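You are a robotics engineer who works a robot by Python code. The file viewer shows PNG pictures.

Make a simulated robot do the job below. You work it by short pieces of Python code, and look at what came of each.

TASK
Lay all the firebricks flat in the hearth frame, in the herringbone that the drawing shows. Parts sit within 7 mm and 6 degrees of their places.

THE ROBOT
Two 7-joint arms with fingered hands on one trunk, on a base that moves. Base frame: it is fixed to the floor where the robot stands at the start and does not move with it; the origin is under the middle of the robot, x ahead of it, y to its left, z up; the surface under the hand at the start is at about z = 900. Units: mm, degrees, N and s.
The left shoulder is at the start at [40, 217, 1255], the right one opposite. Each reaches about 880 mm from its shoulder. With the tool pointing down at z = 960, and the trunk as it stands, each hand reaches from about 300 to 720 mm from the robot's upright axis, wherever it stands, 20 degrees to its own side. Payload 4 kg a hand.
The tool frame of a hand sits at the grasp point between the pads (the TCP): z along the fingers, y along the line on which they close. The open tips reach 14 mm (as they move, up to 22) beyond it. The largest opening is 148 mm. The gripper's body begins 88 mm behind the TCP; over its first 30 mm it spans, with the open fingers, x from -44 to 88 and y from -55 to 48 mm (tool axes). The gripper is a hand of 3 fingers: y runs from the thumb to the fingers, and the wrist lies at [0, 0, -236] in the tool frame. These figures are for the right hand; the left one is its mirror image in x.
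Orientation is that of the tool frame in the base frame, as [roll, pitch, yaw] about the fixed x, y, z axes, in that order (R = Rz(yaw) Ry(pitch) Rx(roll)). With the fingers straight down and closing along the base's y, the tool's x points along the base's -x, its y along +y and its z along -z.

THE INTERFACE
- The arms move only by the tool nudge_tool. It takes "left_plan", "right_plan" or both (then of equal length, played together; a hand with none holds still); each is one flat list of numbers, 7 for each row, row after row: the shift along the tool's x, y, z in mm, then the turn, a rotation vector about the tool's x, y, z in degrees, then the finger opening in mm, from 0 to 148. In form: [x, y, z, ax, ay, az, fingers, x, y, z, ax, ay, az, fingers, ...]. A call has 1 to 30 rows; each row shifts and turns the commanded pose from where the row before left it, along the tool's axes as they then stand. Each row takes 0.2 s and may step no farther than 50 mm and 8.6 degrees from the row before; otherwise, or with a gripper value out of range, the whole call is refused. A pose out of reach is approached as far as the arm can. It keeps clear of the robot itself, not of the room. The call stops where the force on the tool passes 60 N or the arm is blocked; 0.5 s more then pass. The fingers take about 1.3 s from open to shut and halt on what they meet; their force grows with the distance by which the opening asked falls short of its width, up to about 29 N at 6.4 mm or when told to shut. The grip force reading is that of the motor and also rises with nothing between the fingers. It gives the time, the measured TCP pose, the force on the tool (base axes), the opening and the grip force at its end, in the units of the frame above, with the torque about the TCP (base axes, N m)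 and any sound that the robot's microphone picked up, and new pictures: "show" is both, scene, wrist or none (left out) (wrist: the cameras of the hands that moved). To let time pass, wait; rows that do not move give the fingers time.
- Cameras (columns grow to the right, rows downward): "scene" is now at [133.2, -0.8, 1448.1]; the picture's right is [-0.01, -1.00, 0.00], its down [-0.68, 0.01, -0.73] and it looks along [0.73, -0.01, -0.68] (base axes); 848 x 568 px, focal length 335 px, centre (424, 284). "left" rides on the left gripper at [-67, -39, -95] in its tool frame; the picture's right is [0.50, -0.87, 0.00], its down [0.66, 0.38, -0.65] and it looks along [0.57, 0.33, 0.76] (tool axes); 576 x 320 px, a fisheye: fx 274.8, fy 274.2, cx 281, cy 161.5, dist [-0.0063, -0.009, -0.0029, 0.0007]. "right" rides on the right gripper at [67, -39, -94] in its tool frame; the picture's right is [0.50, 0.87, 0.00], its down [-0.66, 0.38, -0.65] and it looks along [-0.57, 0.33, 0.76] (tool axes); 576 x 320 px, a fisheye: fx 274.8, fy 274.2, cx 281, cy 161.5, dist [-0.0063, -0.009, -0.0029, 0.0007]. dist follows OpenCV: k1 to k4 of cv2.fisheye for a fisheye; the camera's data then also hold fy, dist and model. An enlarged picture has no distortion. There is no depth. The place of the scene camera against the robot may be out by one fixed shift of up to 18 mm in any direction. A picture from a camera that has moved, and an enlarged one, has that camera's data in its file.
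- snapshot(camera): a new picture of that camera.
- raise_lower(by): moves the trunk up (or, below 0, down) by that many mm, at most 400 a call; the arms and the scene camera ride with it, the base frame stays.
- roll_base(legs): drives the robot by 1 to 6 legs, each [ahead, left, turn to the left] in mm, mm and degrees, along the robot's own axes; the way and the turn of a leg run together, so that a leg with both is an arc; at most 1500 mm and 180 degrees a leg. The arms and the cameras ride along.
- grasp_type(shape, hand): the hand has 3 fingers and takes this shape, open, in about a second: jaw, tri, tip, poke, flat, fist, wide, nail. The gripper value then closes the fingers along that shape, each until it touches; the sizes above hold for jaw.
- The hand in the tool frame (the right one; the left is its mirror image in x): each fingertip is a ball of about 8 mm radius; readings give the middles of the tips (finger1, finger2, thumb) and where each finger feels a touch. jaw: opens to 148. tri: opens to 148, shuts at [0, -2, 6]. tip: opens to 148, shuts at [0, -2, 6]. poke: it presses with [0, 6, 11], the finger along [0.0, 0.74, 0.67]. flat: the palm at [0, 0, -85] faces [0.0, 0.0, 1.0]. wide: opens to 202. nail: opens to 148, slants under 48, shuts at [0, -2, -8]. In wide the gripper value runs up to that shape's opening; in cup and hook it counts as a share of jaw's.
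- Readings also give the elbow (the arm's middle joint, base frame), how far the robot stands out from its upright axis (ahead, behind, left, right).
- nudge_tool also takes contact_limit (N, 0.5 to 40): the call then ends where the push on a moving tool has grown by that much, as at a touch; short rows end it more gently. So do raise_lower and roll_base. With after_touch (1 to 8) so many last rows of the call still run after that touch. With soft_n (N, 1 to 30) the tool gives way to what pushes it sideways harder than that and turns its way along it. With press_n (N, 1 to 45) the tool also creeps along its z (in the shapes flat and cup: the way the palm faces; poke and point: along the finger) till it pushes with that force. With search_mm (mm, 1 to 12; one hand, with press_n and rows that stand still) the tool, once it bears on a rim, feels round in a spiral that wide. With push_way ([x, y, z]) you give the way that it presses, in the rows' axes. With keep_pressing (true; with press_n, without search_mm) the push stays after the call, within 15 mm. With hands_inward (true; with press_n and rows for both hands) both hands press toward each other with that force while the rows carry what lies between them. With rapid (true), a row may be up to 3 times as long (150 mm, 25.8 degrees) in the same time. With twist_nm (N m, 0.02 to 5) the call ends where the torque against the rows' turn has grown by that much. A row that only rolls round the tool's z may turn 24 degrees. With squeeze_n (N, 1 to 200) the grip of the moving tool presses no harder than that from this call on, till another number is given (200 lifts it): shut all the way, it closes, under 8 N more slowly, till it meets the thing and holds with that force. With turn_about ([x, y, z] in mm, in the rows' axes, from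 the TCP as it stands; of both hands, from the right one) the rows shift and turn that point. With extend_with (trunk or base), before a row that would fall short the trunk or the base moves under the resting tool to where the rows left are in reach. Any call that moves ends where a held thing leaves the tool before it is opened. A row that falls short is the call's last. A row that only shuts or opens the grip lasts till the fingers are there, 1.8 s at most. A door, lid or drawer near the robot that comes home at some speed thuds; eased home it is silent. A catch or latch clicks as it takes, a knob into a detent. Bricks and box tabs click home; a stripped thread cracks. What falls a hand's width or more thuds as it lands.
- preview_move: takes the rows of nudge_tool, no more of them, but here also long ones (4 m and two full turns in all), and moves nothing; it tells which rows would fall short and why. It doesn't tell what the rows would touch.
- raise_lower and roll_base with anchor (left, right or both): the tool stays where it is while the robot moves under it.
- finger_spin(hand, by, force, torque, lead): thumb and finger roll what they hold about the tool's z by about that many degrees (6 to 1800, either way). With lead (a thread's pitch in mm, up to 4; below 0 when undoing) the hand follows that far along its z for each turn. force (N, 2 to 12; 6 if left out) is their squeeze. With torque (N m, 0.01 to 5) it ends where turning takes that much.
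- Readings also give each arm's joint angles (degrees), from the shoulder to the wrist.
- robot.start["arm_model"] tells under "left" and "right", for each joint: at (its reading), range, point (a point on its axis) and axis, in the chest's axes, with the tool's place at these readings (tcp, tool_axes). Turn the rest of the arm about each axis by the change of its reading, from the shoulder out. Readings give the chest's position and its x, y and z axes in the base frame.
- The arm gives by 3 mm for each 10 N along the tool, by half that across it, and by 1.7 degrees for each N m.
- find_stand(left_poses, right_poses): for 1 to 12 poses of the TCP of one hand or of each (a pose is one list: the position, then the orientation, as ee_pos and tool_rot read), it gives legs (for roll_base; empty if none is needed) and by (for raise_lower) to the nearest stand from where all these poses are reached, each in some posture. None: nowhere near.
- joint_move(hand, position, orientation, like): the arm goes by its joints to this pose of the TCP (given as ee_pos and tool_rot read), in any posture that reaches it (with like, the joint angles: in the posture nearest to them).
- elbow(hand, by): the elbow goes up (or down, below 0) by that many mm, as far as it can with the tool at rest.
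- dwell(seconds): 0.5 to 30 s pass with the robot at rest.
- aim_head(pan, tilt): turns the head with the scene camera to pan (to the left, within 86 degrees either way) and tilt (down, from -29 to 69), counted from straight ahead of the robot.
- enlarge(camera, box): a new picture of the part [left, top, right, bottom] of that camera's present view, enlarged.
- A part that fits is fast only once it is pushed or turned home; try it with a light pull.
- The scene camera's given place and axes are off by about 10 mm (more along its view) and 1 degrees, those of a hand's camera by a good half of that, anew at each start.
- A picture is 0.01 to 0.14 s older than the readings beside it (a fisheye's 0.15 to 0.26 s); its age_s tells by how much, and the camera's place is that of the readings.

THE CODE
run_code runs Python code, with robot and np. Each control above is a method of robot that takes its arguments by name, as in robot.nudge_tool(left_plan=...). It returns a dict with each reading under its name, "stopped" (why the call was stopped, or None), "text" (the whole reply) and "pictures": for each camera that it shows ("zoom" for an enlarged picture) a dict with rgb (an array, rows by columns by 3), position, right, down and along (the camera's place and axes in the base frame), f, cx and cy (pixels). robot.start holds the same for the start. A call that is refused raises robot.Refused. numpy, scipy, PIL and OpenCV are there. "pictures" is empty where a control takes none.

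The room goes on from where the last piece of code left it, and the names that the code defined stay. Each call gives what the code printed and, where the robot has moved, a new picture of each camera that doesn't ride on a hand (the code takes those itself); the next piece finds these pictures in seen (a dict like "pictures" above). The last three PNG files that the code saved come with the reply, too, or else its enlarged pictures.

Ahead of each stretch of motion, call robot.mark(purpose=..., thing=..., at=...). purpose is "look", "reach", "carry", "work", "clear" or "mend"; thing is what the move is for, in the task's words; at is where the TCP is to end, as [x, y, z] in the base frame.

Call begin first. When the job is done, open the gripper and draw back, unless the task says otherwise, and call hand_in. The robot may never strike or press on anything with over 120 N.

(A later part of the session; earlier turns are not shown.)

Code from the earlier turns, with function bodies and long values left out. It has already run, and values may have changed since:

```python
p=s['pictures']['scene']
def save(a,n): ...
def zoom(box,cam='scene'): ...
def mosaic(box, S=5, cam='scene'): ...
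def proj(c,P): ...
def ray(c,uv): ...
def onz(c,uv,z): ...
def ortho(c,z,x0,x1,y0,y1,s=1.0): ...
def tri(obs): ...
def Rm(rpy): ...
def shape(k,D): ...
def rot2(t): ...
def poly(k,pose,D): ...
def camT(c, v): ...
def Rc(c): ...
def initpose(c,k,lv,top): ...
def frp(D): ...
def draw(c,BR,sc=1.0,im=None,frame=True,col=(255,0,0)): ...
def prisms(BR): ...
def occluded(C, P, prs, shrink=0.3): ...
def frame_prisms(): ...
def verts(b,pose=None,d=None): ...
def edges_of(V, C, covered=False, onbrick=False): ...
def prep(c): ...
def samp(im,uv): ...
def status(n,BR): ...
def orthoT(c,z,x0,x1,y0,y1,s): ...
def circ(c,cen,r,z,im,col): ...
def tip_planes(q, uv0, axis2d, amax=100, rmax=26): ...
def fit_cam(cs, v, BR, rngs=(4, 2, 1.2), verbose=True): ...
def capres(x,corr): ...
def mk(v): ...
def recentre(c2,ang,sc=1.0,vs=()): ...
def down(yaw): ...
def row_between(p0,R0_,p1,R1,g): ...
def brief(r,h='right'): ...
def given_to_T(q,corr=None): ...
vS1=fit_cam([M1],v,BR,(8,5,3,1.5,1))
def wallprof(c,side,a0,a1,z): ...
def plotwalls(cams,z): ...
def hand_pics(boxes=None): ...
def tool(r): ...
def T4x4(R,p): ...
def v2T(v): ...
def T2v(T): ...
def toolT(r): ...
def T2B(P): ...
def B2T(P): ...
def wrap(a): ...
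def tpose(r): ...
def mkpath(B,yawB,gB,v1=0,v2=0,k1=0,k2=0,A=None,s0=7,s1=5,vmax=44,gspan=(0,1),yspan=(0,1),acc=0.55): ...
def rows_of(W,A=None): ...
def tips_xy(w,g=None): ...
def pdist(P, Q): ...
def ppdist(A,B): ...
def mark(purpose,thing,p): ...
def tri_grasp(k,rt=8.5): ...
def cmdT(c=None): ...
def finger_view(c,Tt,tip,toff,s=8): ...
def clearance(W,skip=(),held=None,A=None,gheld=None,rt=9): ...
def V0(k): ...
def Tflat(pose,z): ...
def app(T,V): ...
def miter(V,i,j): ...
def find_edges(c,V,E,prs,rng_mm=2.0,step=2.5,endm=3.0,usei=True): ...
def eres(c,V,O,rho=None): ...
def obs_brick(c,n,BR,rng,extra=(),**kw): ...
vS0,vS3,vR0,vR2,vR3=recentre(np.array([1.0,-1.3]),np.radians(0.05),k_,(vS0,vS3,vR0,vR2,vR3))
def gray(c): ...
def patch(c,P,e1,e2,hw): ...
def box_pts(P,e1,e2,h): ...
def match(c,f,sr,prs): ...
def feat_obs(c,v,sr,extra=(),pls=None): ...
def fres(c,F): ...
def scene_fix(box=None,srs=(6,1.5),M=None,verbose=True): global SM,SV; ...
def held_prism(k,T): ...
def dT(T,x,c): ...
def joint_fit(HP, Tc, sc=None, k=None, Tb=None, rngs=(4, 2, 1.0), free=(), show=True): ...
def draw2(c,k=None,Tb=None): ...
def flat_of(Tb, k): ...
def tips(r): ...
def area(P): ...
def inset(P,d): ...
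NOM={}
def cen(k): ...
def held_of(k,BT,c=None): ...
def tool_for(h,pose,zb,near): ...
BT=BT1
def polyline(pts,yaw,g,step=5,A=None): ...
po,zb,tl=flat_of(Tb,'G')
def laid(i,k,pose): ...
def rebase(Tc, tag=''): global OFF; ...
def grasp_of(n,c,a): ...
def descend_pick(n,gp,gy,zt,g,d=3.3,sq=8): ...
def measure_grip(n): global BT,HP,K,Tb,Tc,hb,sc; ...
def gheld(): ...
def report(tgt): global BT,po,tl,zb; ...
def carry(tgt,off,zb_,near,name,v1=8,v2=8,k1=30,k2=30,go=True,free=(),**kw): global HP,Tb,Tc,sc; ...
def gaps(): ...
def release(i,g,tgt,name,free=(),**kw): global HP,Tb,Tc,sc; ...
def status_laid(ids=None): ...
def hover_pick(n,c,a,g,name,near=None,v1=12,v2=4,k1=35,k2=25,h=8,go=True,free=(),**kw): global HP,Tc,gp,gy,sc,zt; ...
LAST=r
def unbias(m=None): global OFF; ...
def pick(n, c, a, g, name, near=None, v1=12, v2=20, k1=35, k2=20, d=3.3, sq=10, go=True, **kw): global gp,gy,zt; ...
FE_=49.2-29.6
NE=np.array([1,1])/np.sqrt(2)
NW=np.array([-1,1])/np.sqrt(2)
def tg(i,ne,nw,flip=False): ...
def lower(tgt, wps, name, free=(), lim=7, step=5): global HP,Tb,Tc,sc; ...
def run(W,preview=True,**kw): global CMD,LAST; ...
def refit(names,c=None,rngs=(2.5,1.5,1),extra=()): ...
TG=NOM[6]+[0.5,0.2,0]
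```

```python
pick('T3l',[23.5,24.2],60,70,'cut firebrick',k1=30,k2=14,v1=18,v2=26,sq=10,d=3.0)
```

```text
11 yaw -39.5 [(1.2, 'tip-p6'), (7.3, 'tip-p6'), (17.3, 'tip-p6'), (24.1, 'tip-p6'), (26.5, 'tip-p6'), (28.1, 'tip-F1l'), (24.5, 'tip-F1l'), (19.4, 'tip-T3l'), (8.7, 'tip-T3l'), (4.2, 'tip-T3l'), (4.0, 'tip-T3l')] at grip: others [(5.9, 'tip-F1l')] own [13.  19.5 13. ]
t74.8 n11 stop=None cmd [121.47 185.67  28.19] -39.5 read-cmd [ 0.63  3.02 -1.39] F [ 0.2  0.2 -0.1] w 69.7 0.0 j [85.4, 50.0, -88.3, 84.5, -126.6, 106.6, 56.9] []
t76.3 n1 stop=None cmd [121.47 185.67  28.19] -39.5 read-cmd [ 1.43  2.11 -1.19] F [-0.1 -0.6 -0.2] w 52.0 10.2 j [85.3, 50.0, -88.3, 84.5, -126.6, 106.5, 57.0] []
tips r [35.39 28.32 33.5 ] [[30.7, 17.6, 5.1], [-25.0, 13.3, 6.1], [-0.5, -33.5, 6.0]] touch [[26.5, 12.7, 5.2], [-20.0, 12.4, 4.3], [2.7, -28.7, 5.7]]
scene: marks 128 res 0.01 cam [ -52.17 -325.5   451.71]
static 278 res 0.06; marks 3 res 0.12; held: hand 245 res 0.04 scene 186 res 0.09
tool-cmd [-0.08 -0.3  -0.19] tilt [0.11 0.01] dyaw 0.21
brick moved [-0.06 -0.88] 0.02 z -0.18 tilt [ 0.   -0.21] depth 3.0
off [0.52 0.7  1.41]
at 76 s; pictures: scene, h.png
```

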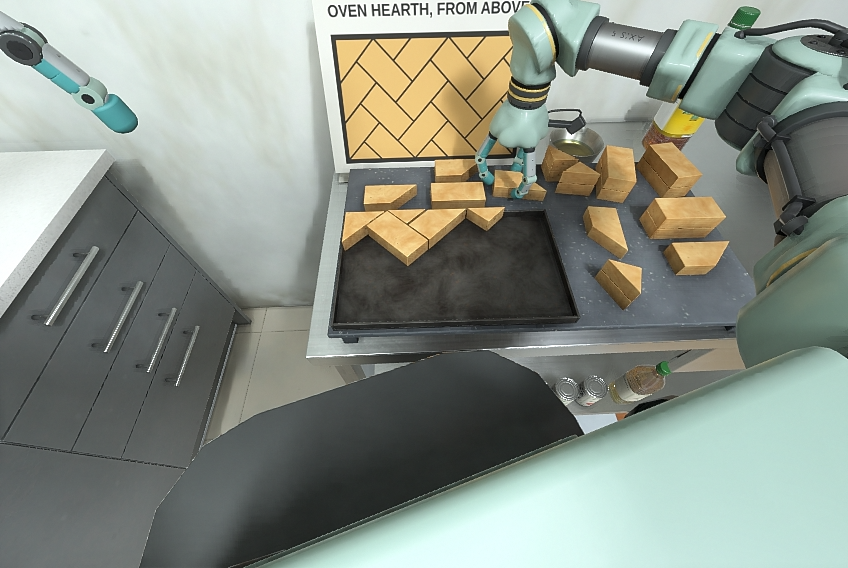

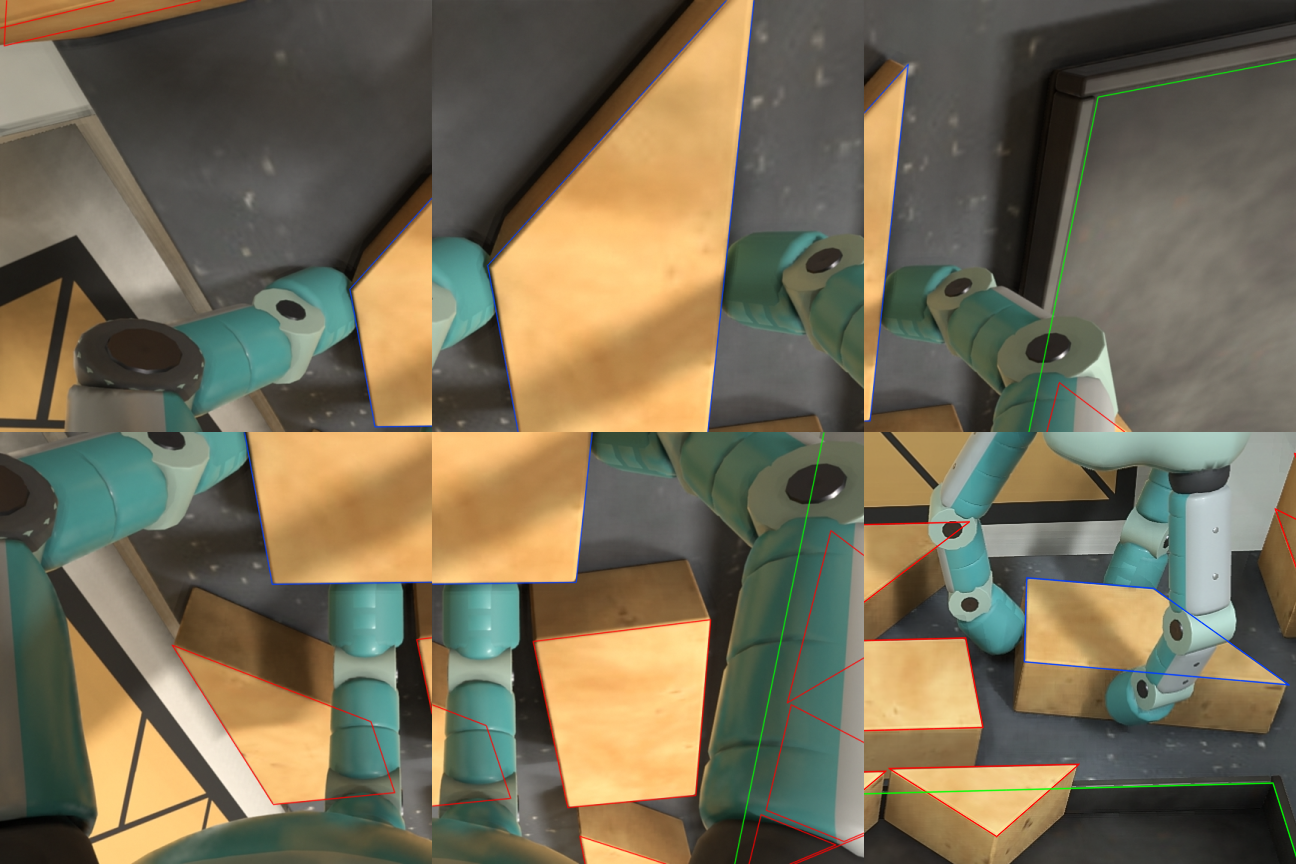

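```python
TG=NOM[7]+[-0.3,-0.1,0]
h=held_of(K,BT);P,y=tool_for(h,TG+[0.3,-3,0],32.5,15);W=mkpath(P,y,0,v1=20,v2=5,k1=32,k2=16,yspan=(0.25,0.92));cl=clearance(W,held=h,gheld=gheld());print(cl)
if min(cl[1:])[0]>2: carry(TG,[0.3,-3],32.5,15,'cut firebrick',v1=20,v2=5,k1=32,k2=16,yspan=(0.25,0.92),free=['p6','p4']);gaps();status_laid()
```

```text
[(9.1, 'tip-F1l'), (13.7, 'tip-F1l'), (19.8, 'brick-F1l'), (23.1, 'brick-F1l'), (16.8, 'brick-p6'), (16.6, 'brick-p6'), (17.6, 'brick-p6'), (18.0, 'brick-p6'), (17.6, 'brick-p6'), (15.7, 'brick-p6'), (11.1, 'brick-p6'), (5.3, 'brick-p6')]
12 yaw 15.2 [(9.1, 'tip-F1l'), (13.7, 'tip-F1l'), (19.8, 'brick-F1l'), (23.1, 'brick-F1l'), (16.8, 'brick-p6'), (16.6, 'brick-p6'), (17.6, 'brick-p6'), (18.0, 'brick-p6'), (17.6, 'brick-p6'), (15.7, 'brick-p6'), (11.1, 'brick-p6'), (5.3, 'brick-p6')]
t79.2 n12 stop=None cmd [105.07  67.42  60.71] 15.2 read-cmd [ 0.51  2.96 -0.21] F [-0.2  0.3 -1.6] w 50.5 10.1 j [92.4, 58.1, -92.9, 115.0, -123.4, 107.6, 24.2] []
tips r [35.23 27.89 33.5 ] [[30.1, 18.3, 6.2], [-24.0, 14.2, 5.4], [-0.5, -33.5, 6.0]] touch [[27.4, 12.8, 6.1], [-18.5, 10.8, 4.1], [2.7, -28.5, 6.4]]
scene: marks 125 res 0.011 cam [ -51.84 -325.92  451.72]
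static 331 res 0.10; marks 28 res 0.05; held: hand 243 res 0.10 scene 137 res 0.04
tool-cmd [-0.3   1.33  2.04] tilt [-0.16 -0.24] dyaw 0.14
brick-target [ 0.06 -1.42] -0.1 bottom 34.19 tilt [1.25 0.26] slip [ 0.2  -0.25  0.29] tcp z 62.75
off [0.23 2.04 3.46]
gaps {'p6': 2.92, 'R': 2.04, 'B': 2.25}
   p1 off [-0.7  -1.69] -0.1
   p3 off [0.86 0.68] 0.03
   p4 off [ 2.51 -0.62] 0.29
   p2 off [ 1.39 -0.34] -0.38
   p6 off [-0.16  1.03] 0.89
at 79 s; pictures: scene, h.png
```

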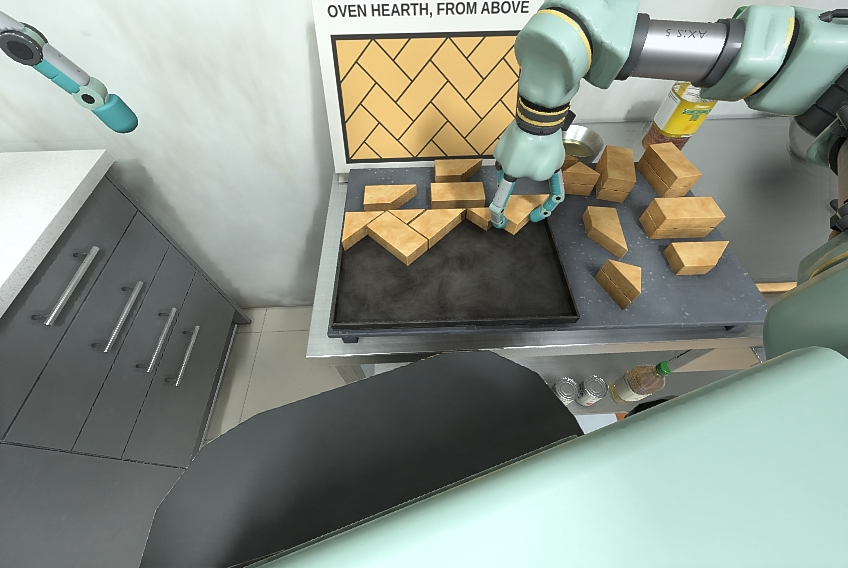

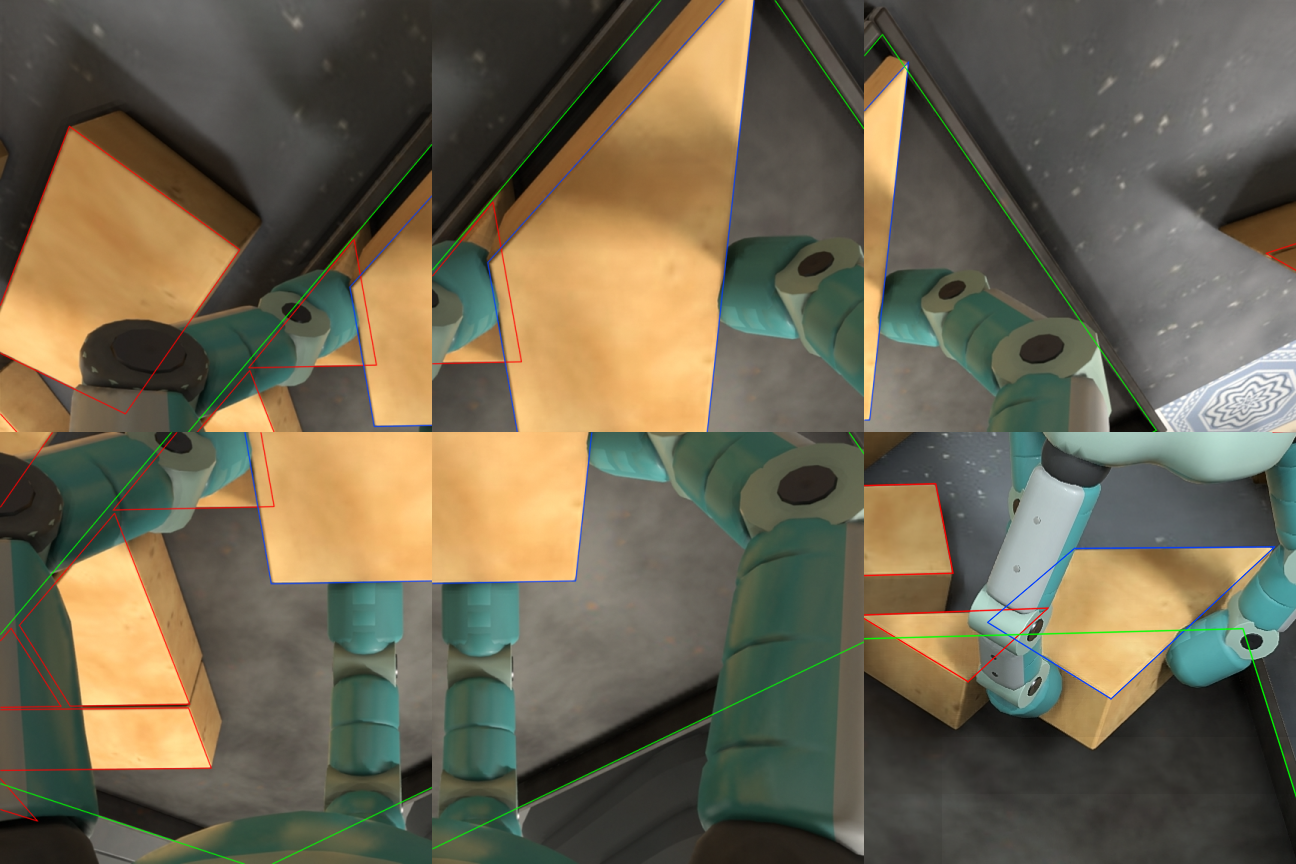

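```python
lower(TG,[([0,-1.2],55),([-0.2,-0.3],46.6)],'cut firebrick',free=['p6'],lim=4)
```

```text
t80.6 n4 stop=None cmd [104.53  69.85  46.6 ] 15.3 read-cmd [ 1.38  2.19 -0.7 ] F [1.1 0.  0.1] w 50.6 10.2 j [90.2, 58.1, -93.1, 115.1, -124.7, 105.4, 25.5] []
tips r [35.23 27.89 33.5 ] [[30.1, 18.3, 6.2], [-24.0, 14.2, 5.4], [-0.5, -33.5, 6.0]] touch [[26.6, 12.5, 6.7], [-19.4, 11.5, 5.3], [1.1, -31.6, 8.1]]
scene: marks 123 res 0.01 cam [ -51.81 -326.24  451.81]
static 286 res 0.07; marks 22 res 0.05; held: hand 211 res 0.08 scene 141 res 0.06
tool-cmd [-0.26 -0.08 -0.57] tilt [-0.17  0.12] dyaw -0.06
brick-target [-0.17 -0.18] -0.12 bottom 17.92 tilt [0.94 0.04] slip [ 0.3  -0.06 -0.39] tcp z 46.03
off [-0.04  1.96  2.89]
gaps {'p6': 1.55, 'R': 2.26, 'B': 1.0}
   p6 off [0.23 0.66] 0.04
at 81 s; pictures: scene, h.png
```

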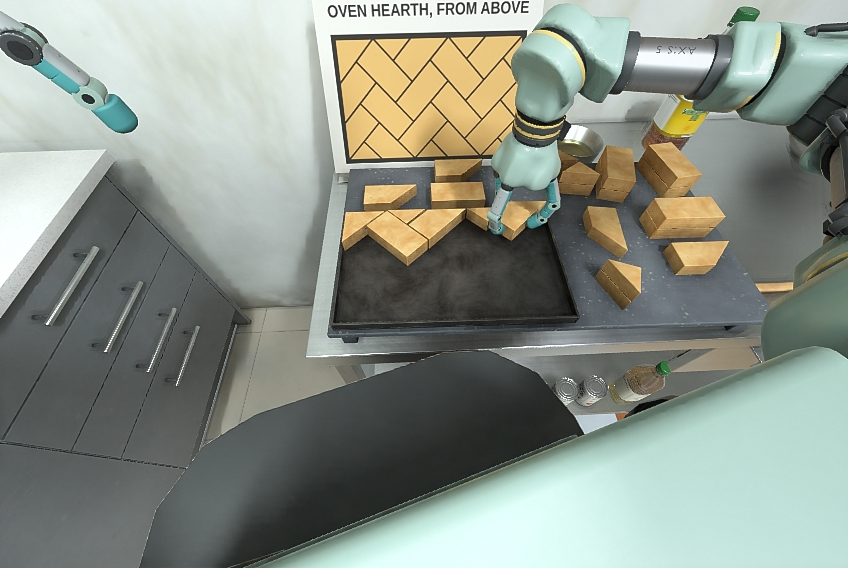

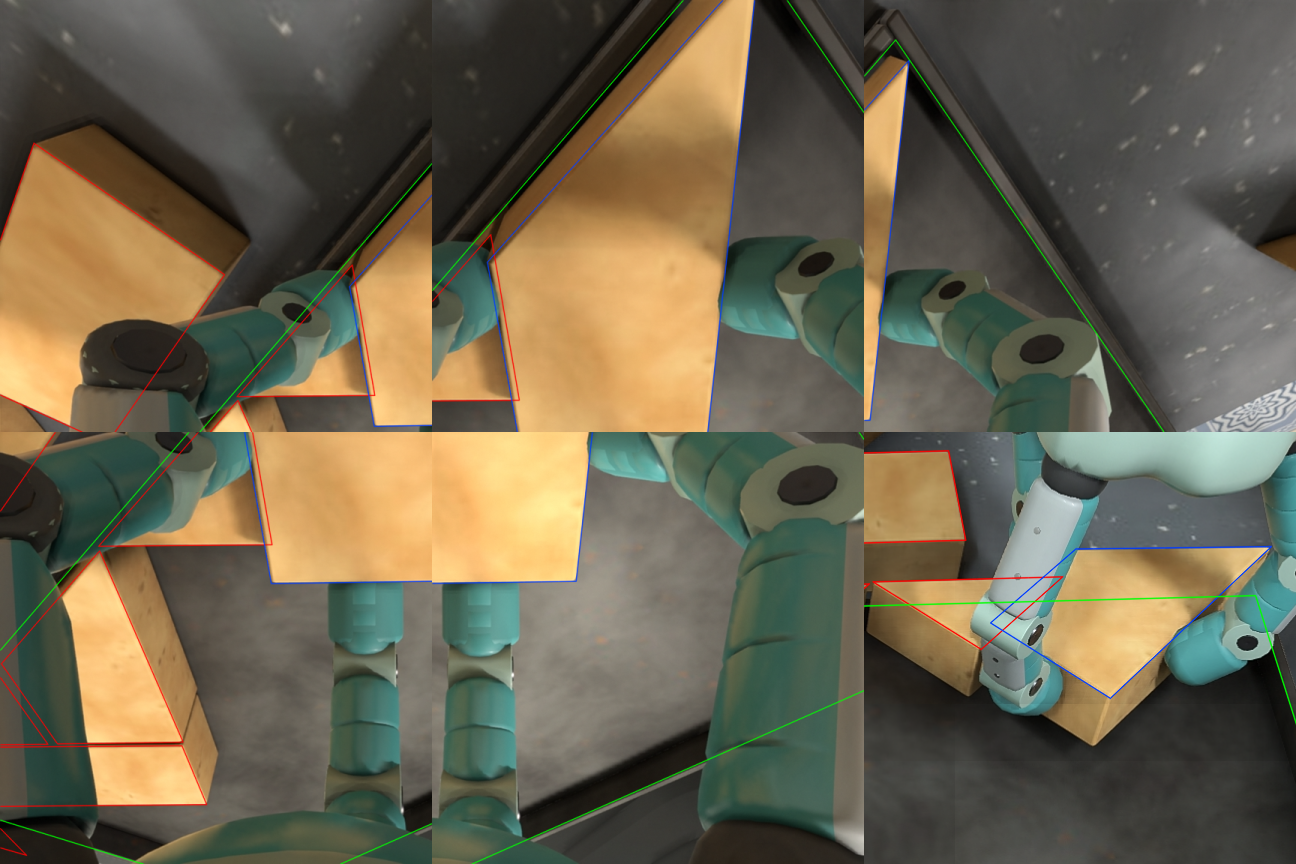

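```python
release(7,64,TG,'cut firebrick',free=['p6'])
```

```text
t82.0 n1 stop=None cmd [104.26  69.78  46.03] 15.3 read-cmd [-0.14  1.62 -1.83] F [ 0.5  0.8 -0.2] w 65.0 0.0 j [90.2, 58.0, -93.2, 115.0, -124.7, 105.5, 25.4] []
tips r [39.62 39.   40.1 ] [[34.2, 20.0, 6.0], [-33.6, 19.8, 6.3], [0.1, -40.1, 5.8]] touch None
scene: marks 122 res 0.012 cam [ -51.87 -326.28  451.76]
static 342 res 0.07; marks 23 res 0.05; held: hand 217 res 0.04 scene 152 res 0.06
tool-cmd [-0.04 -0.13 -0.77] tilt [-0.11  0.09] dyaw 0.0
fell 14.0 shift [ 0.25 -0.68] -0.63 z 3.91 tilt [ 0.08 -0.26]
off [-0.07  1.83  2.12]
   p6 off [-0.03  0.81] 0.07
   p7 off [-0.22 -0.96] -0.75
at 82 s; pictures: scene, h.png
```

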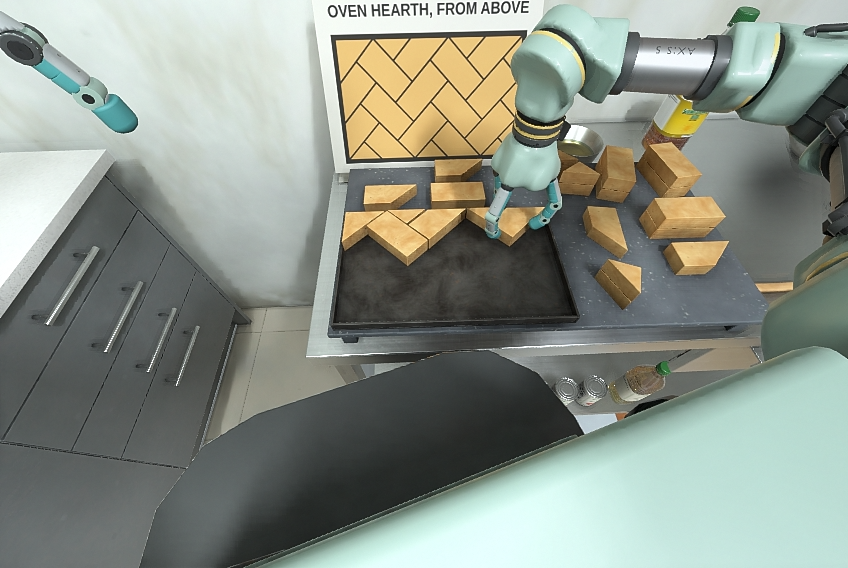

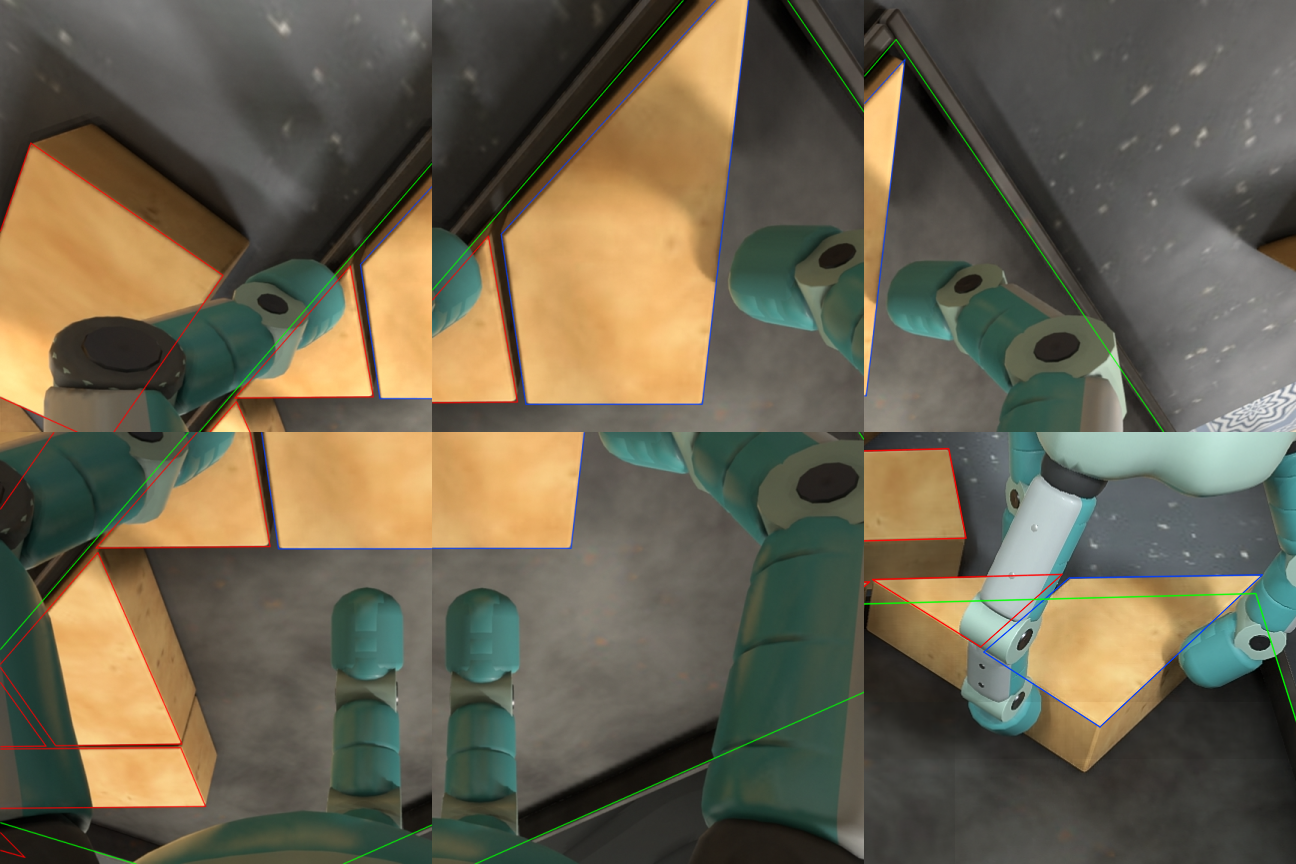

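```python
c0r=camT(p,vS0);c3r=camT(p,vS3);c1r=camT(p,np.r_[vS1[:3],vS1[3:]+[0,-2,0]])
# bottle: cap only in the present view, foot in both
print('bottle label',tri([(c0r,(657,247)),(c3r,(692,100))]))
print('foot on table',onz(c0r,(637,278),-55),onz(c3r,(664,143),-55))
for z in(180,210,240): print('cap',z,onz(c3r,(743,18),z))
print('bowl rim',tri([(c0r,(541,253)),(c3r,(576,141))]))
pick('F3u',[-FE_,0],-60,72,'full firebrick',near=-50,k1=70,k2=25,v1=14,v2=28,d=2.8,go=False)
```

```text
bottle label (array([538.92, 359.17,  61.9 ]), [np.float64(11.183428721689776), np.float64(11.183428721689635)])
foot on table [547.3  378.05 -55.  ] [569.16 401.18 -55.  ]
cap 180 [614.95 464.42 180.  ]
cap 210 [542.05 377.61 210.  ]
cap 240 [469.15 290.81 240.  ]
bowl rim (array([316.06, 348.26,  -9.13]), [np.float64(1.458442163361393), np.float64(1.4584421633613394)])
17 yaw -51.9 [(3.7, 'tip-p6'), (15.1, 'tip-p6'), (29.8, 'tip-p6'), (42.0, 'tip-p7'), (50.7, 'tip-p7'), (44.9, 'tip-S3u'), (41.0, 'tip-S3u'), (40.2, 'tip-S3u'), (40.0, 'tip-F2u'), (38.5, 'tip-F2u'), (35.5, 'tip-F2u'), (31.6, 'tip-F2u'), (26.7, 'tip-F3u'), (21.7, 'tip-F3u'), (10.0, 'tip-F3u'), (5.1, 'tip-F3u'), (4.9, 'tip-F3u')] at grip: others [(17.3, 'tip-F3l')] own [14.4 13.9 13.9]
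at 82 s; pictures: none, as the robot has not moved
```

```python
OFFM=np.array([0.6,0.8,1.6])
pick('F3u',[-FE_,0],-60,72,'full firebrick',near=-50,k1=55,k2=20,v1=14,v2=28,d=2.8)
```

```text
17 yaw -51.9 [(3.7, 'tip-p6'), (14.8, 'tip-p6'), (28.2, 'tip-p6'), (37.7, 'tip-p7'), (44.4, 'tip-p7'), (37.7, 'tip-S3u'), (33.3, 'tip-S3u'), (32.6, 'tip-S3u'), (32.9, 'tip-F2u'), (32.4, 'tip-F2u'), (30.5, 'tip-F2u'), (27.9, 'tip-F2u'), (24.4, 'tip-F3u'), (21.1, 'tip-F3u'), (10.0, 'tip-F3u'), (5.1, 'tip-F3u'), (4.9, 'tip-F3u')] at grip: others [(17.3, 'tip-F3l')] own [14.4 13.9 13.9]
t86.5 n17 stop=None cmd [438.5  178.6   53.58] -51.9 read-cmd [ 0.63  3.77 -1.28] F [-0.5  1.4  0.2] w 71.6 0.0 j [89.6, 72.5, -90.7, 59.7, -123.8, 107.8, 21.7] []
t88.0 n1 stop=None cmd [438.5  178.6   53.58] -51.9 read-cmd [ 0.39  3.18 -1.48] F [ 0.9 -1.7 -0.9] w 55.3 9.9 j [89.6, 72.6, -90.7, 60.1, -123.8, 107.8, 21.9] []
tips r [34.83 34.25 34.6 ] [[30.4, 17.0, 4.9], [-29.9, 16.7, 5.1], [-0.4, -34.6, 5.8]] touch [[25.3, 15.6, 4.7], [-26.4, 12.1, 5.3], [-3.0, -29.1, 6.3]]
scene: marks 123 res 0.011 cam [ -50.33 -326.23  451.74]
static 359 res 0.09; marks 2 res 1.10; held: hand 131 res 0.04 scene 115 res 0.03
tool-cmd [ 0.03 -0.31 -0.25] tilt [0.03 0.37] dyaw 0.03
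brick moved [-0.63  0.56] -0.12 z 0.04 tilt [-0.59 -0.08] depth 3.09
off [0.63 0.49 1.35]
at 88 s; pictures: scene, h.png
```

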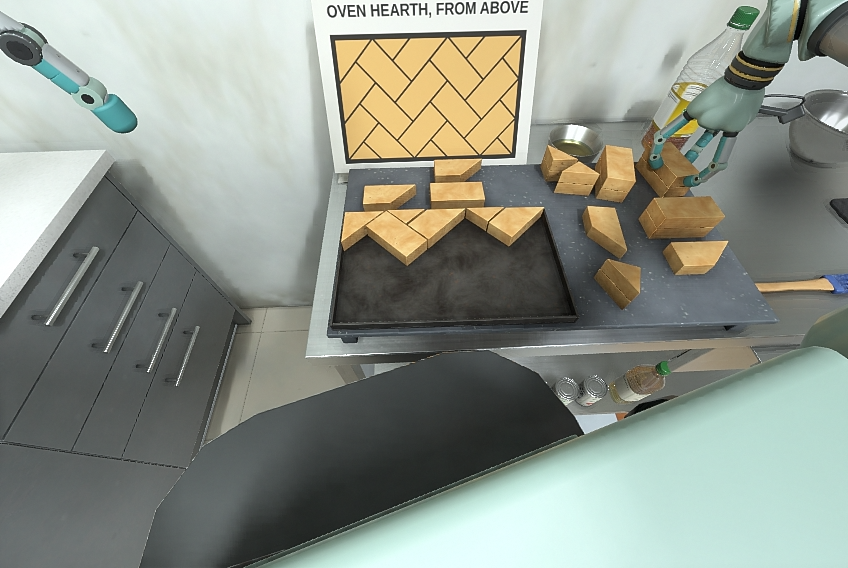

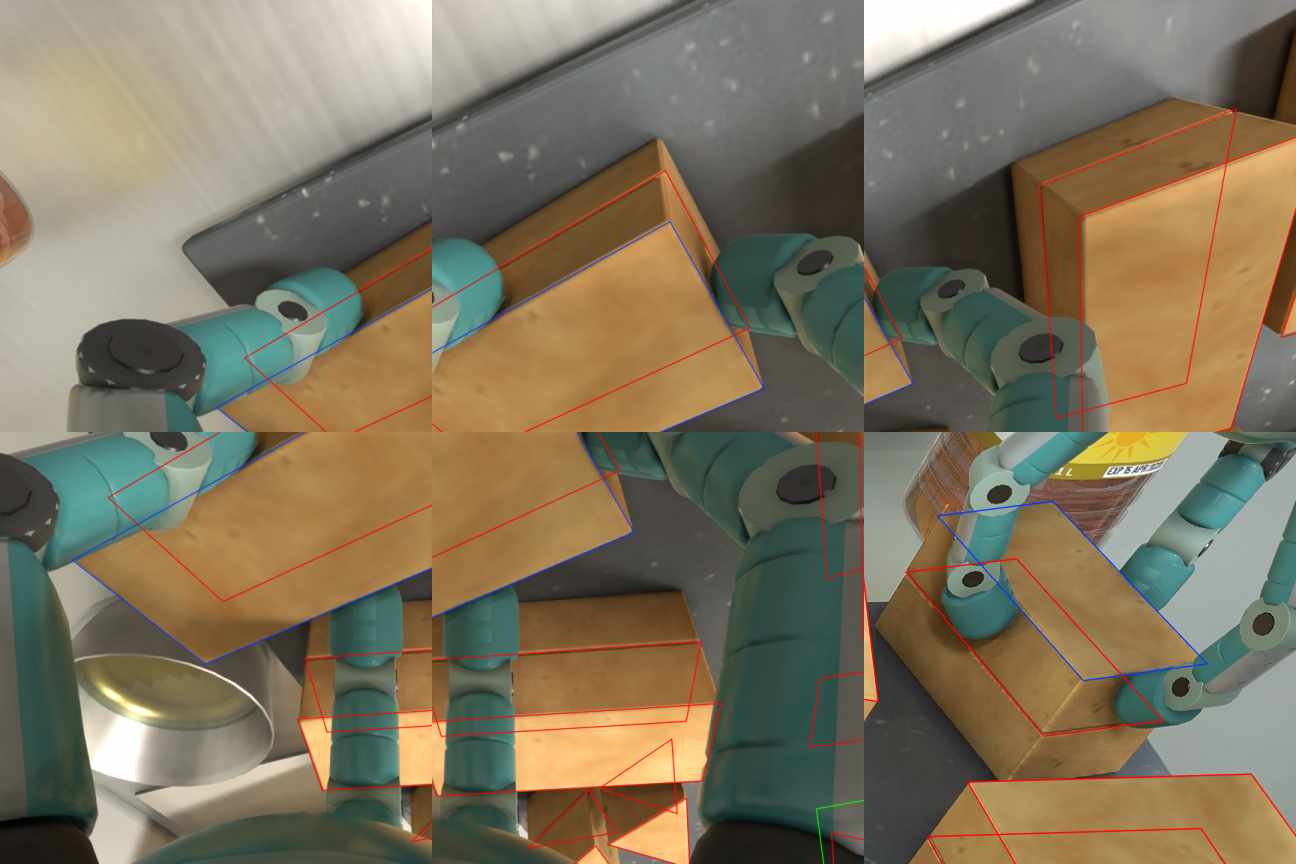

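```python
def try_carry(tgt,off,zb_,near,name,minc=2.5,**kw):
    h=held_of(K,BT);P,y=tool_for(h,tgt+np.r_[off,0],zb_,near);k2={k:v for k,v in kw.items() if k!='free'}
    W=mkpath(P,y,0,**{**dict(yspan=(0.05,0.92)),**k2});cl=clearance(W,held=h,gheld=gheld())
    if min(cl[1:])[0]<minc or min(cl[2:-2])[0]<9: print('TOO NEAR',cl);return False
    carry(tgt,off,zb_,near,name,**kw);gaps();status_laid([int(n[1:]) for n in kw.get('free',()) if n[0]=='p'] or [0]);return True
TG=NOM[5]+[-0.6,0.3,0];o1=-3.6*NW-1.6*NE
try_carry(TG,o1,33,-15,'full firebrick',v1=26,v2=6,k1=40,k2=50,free=['p4','p6','p7'])
```

```text
15 yaw -14.9 [(3.4, 'brick-F3l'), (16.5, 'brick-F3l'), (21.4, 'brick-F2u'), (17.9, 'brick-F2u'), (23.2, 'brick-F2u'), (26.7, 'brick-F2u'), (28.3, 'brick-F2u'), (27.8, 'brick-S3u'), (32.9, 'brick-S3u'), (42.3, 'brick-p6'), (37.1, 'brick-p6'), (30.6, 'brick-p6'), (22.4, 'brick-p6'), (12.0, 'brick-p7'), (4.3, 'brick-p7')]
t92.5 n15 stop=None cmd [68.73 35.61 61.23] -14.9 read-cmd [ 1.34  2.34 -0.33] F [ 0.7 -0.1 -3.1] w 52.6 10.0 j [89.3, 54.2, -88.5, 121.3, -125.9, 110.8, 62.9] []
tips r [31.32 33.32 34.6 ] [[27.1, 15.7, 6.3], [-29.6, 15.3, 6.3], [-0.4, -34.6, 5.8]] touch [[22.1, 12.4, 6.0], [-27.8, 12.1, 5.8], [-2.5, -29.7, 6.3]]
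scene: marks 116 res 0.012 cam [ -52.   -325.92  450.39]
static 467 res 0.06; marks 20 res 0.10; held: hand 165 res 0.06 scene 149 res 0.13
tool-cmd [0.63 0.55 1.22] tilt [0.02 0.04] dyaw 0.1
brick-target [ 0.24 -0.62] -0.78 bottom 33.12 tilt [-2.07  0.98] slip [-2.36 -1.98  1.1 ] tcp z 62.44
off [1.26 1.05 2.57]
gaps {'p4': -0.83, 'p6': 1.78, 'p7': 1.62, 'B': 1.2}
   p4 off [ 2.39 -0.63] 0.46
   p6 off [-0.15  0.76] -0.09
   p7 off [ 0.02 -1.1 ] -0.79
at 93 s; pictures: scene, h.png
```

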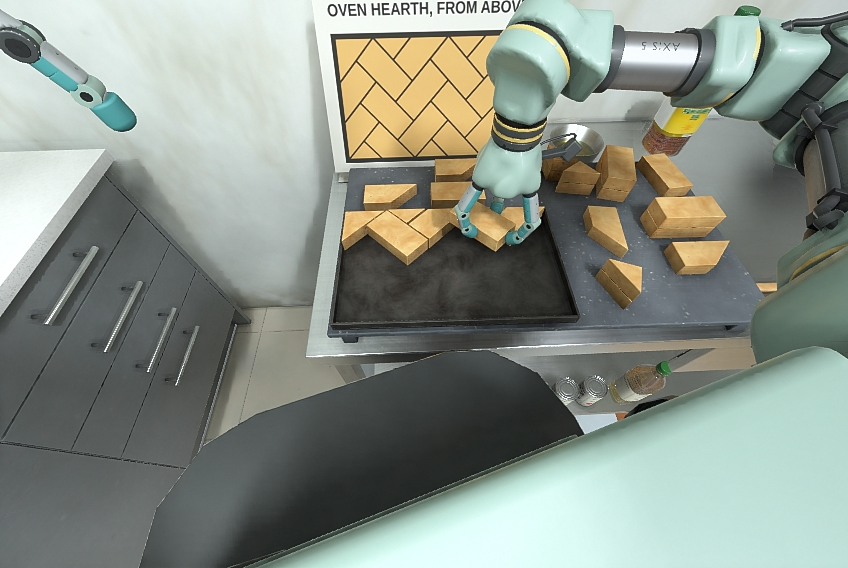

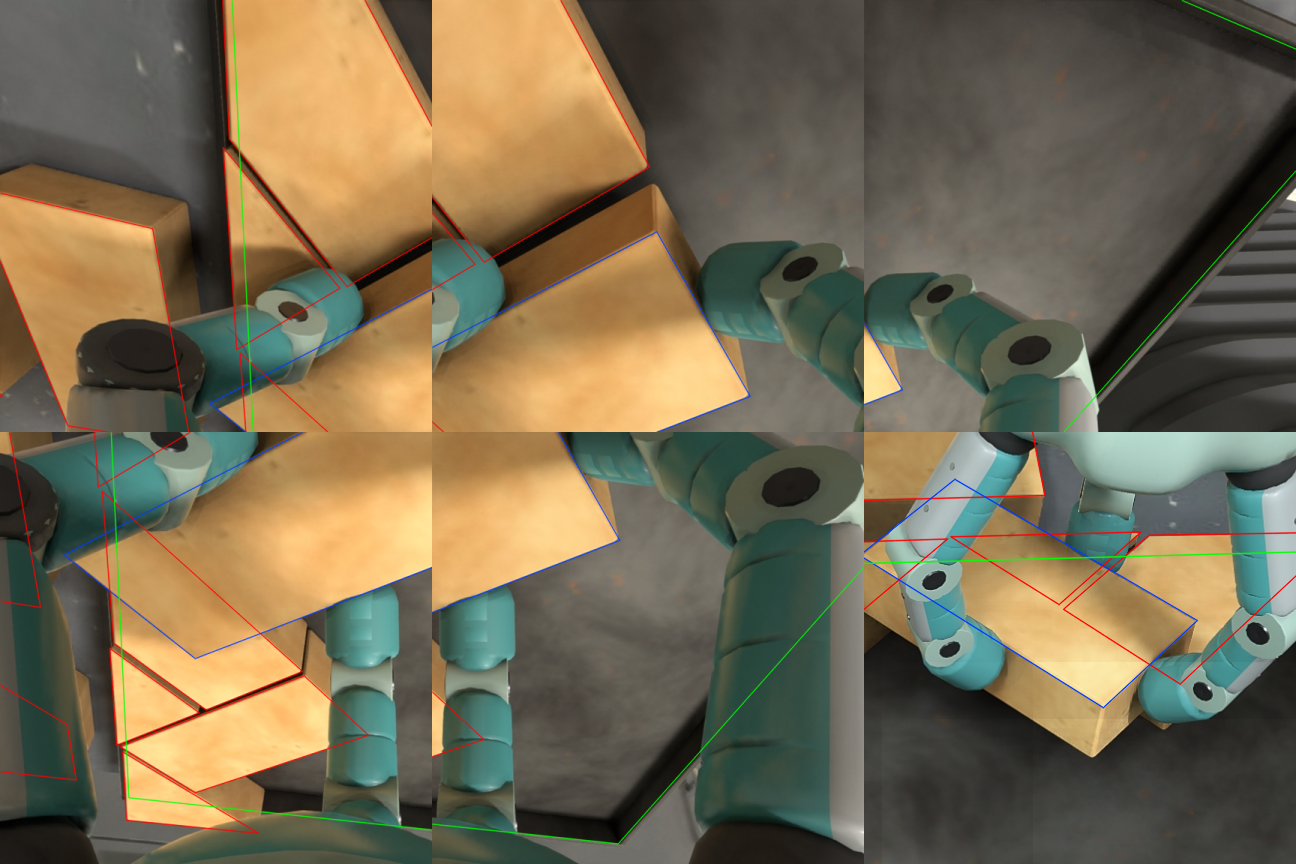

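```python
o1=-3.8*NW-1.6*NE
lower(TG,[(o1,62),(o1*0.9,54),(o1*0.5,48),([0,0.0],47.4)],'full firebrick',free=['p4','p6','p7','p3'])
```

```text
t94.2 n6 stop=None cmd [69.33 37.02 47.4 ] -14.1 read-cmd [ 0.74  2.29 -1.  ] F [ 0.6 -1.5 -2. ] w 53.2 9.8 j [87.6, 54.1, -89.1, 120.8, -126.7, 109.3, 62.4] []
tips r [32.91 33.32 34.6 ] [[28.7, 16.1, 6.3], [-29.6, 15.3, 6.3], [-0.4, -34.6, 5.8]] touch [[22.7, 12.9, 6.4], [-27.1, 12.3, 6.4], [-3.1, -30.5, 6.2]]
scene: marks 112 res 0.012 cam [ -52.02 -325.96  450.41]
static 397 res 0.07; marks 18 res 0.05; held: hand 153 res 0.06 scene 138 res 0.04
tool-cmd [ 0.2  -0.52  1.6 ] tilt [ 0.13 -0.17] dyaw 0.08
brick-target [ 0.58 -0.5 ] 0.49 bottom 19.93 tilt [-3.04  0.82] slip [ 0.31 -0.16 -0.35] tcp z 49.0
off [1.45 0.52 4.16]
gaps {'p4': -0.0, 'p6': 1.93, 'p7': 0.25, 'B': 1.47}
   p3 off [0.87 0.7 ] 0.14
   p4 off [ 2.34 -0.5 ] 0.58
   p6 off [-0.29  0.7 ] -0.04
   p7 off [ 0.04 -1.11] -0.72
at 94 s; pictures: scene, h.png
```

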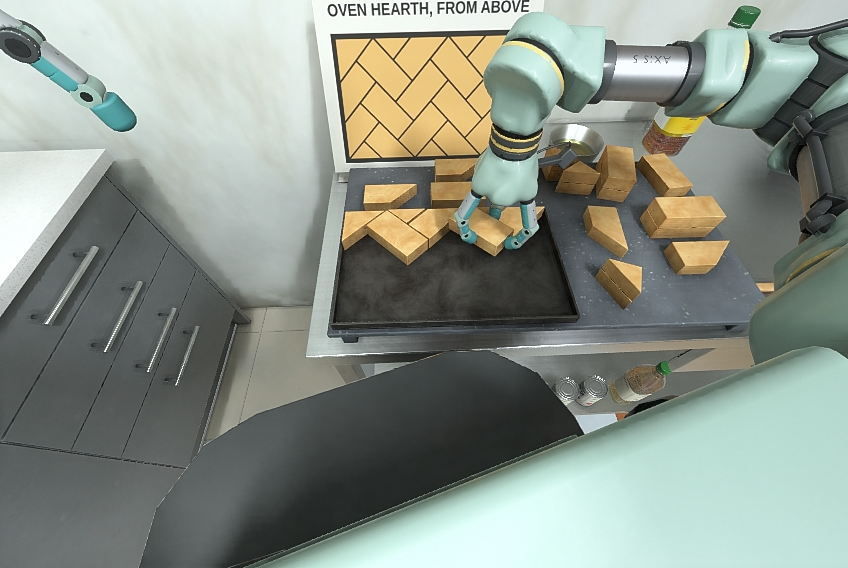

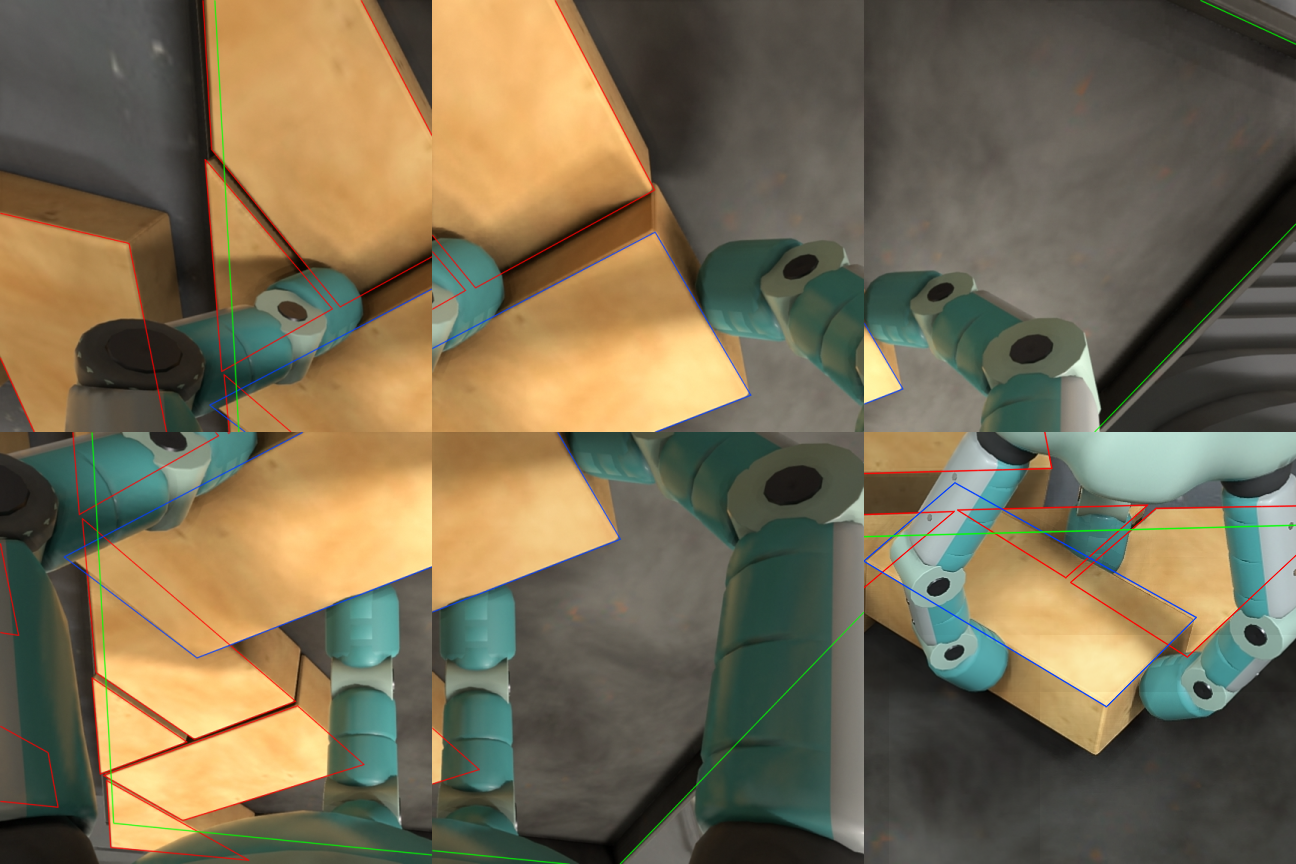

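```python
release(5,64,TG,'full firebrick',free=['p4','p6','p7'])
```

```text
t95.3 n1 stop=None cmd [69.53 36.49 49.  ] -14.1 read-cmd [ 0.76  2.78 -0.5 ] F [ 0.7 -0.3 -0.2] w 63.3 0.1 j [87.7, 54.1, -89.0, 120.8, -126.8, 109.3, 62.4] []
tips r [38.39 38.39 39.7 ] [[33.8, 18.2, 6.3], [-33.3, 19.1, 6.0], [-0.2, -39.7, 5.8]] touch None
scene: marks 112 res 0.012 cam [ -52.09 -326.25  450.44]
static 460 res 0.07; marks 21 res 0.06; held: hand 165 res 0.04 scene 209 res 0.10
tool-cmd [-0.49  1.34  0.02] tilt [ 0.   -0.03] dyaw 0.14
fell 15.9 shift [ 0.37 -1.17] 0.89 z 4.03 tilt [-0.22 -0.07]
off [0.97 1.86 4.19]
   p4 off [ 2.05 -0.13] 0.9
   p6 off [-0.34  0.72] 0.01
   p7 off [ 0.22 -0.87] -0.54
   p5 off [ 0.34 -1.37] 1.38
at 95 s; pictures: scene, h.png
```

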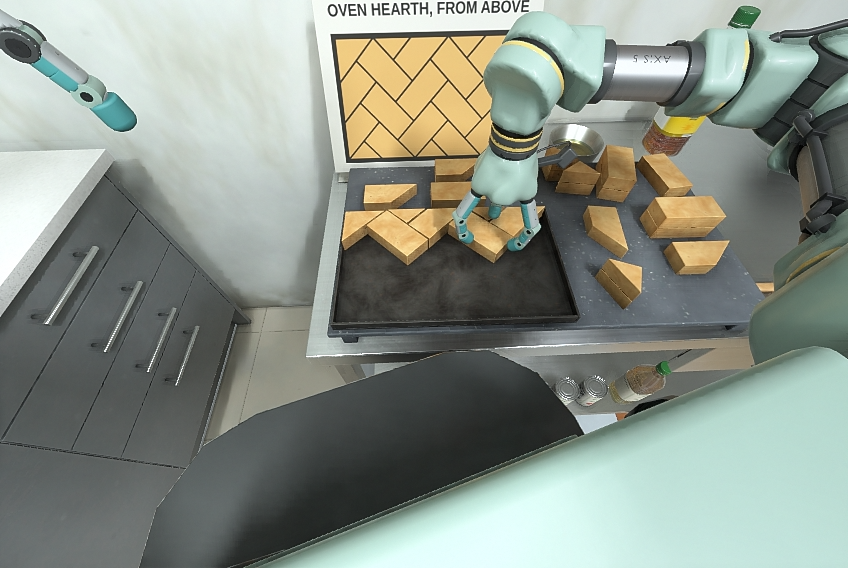

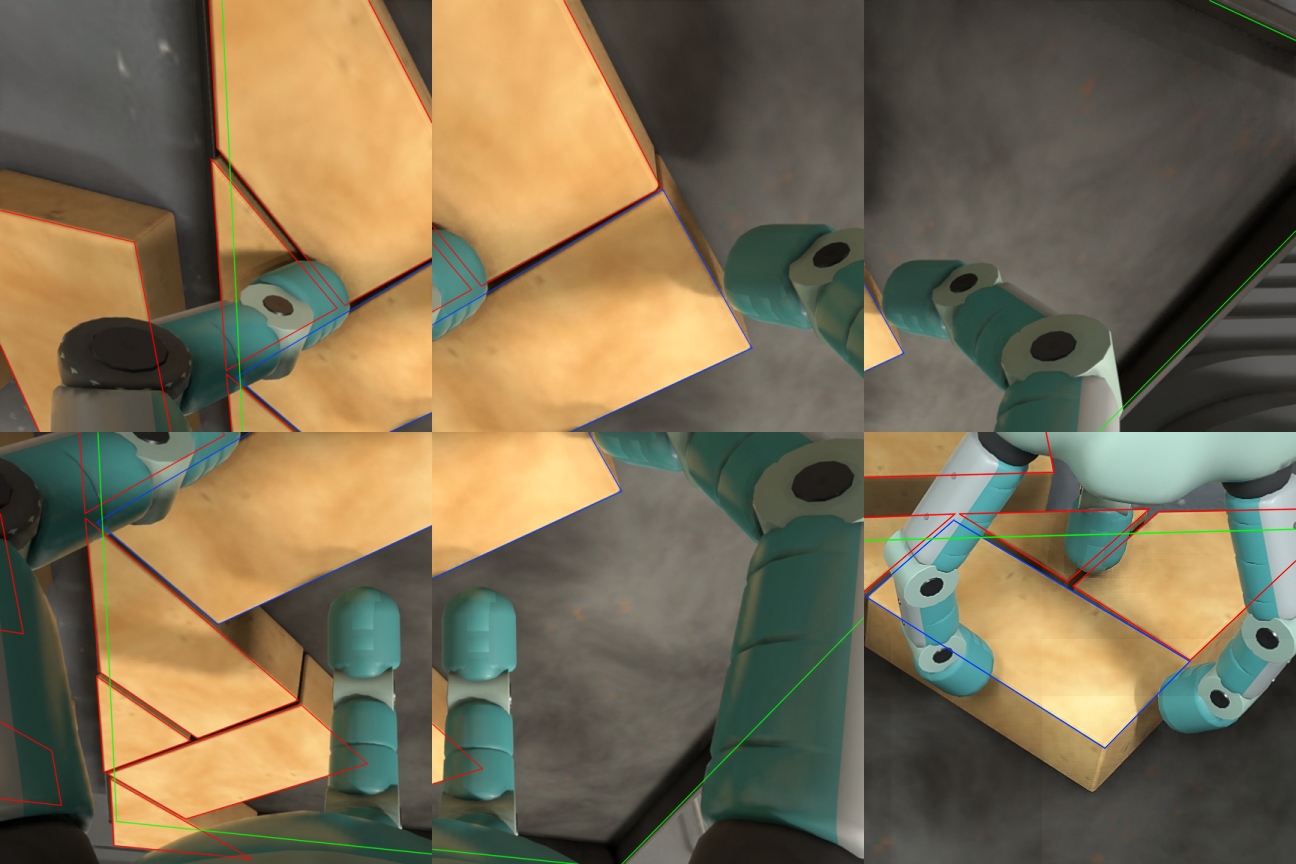

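```python
OFFM=np.array([0.6,0.6,1.7])
pick('T1',[-32,23],23,78,'cut firebrick',near=110,k1=25,k2=14,v1=10,v2=26,d=3.0,go=False)
```

```text
21 yaw 113.0 [(5.5, 'tip-p7'), (15.1, 'tip-p6'), (21.8, 'tip-p5'), (24.2, 'tip-p5'), (25.3, 'tip-p4'), (25.9, 'tip-p4'), (26.2, 'tip-p5'), (26.2, 'tip-p5'), (26.0, 'tip-p4'), (25.7, 'tip-p4'), (25.3, 'tip-p4'), (24.8, 'tip-p4'), (24.1, 'tip-p4'), (23.2, 'tip-p4'), (22.1, 'tip-p4'), (20.6, 'tip-p3'), (18.6, 'tip-p3'), (18.0, 'tip-p3'), (8.6, 'tip-T1'), (2.6, 'tip-T1'), (2.3, 'tip-T1')] at grip: others [(5.4, 'tip-p3')] own [23.6 16.6 11.3]
at 95 s; pictures: none, as the robot has not moved
```

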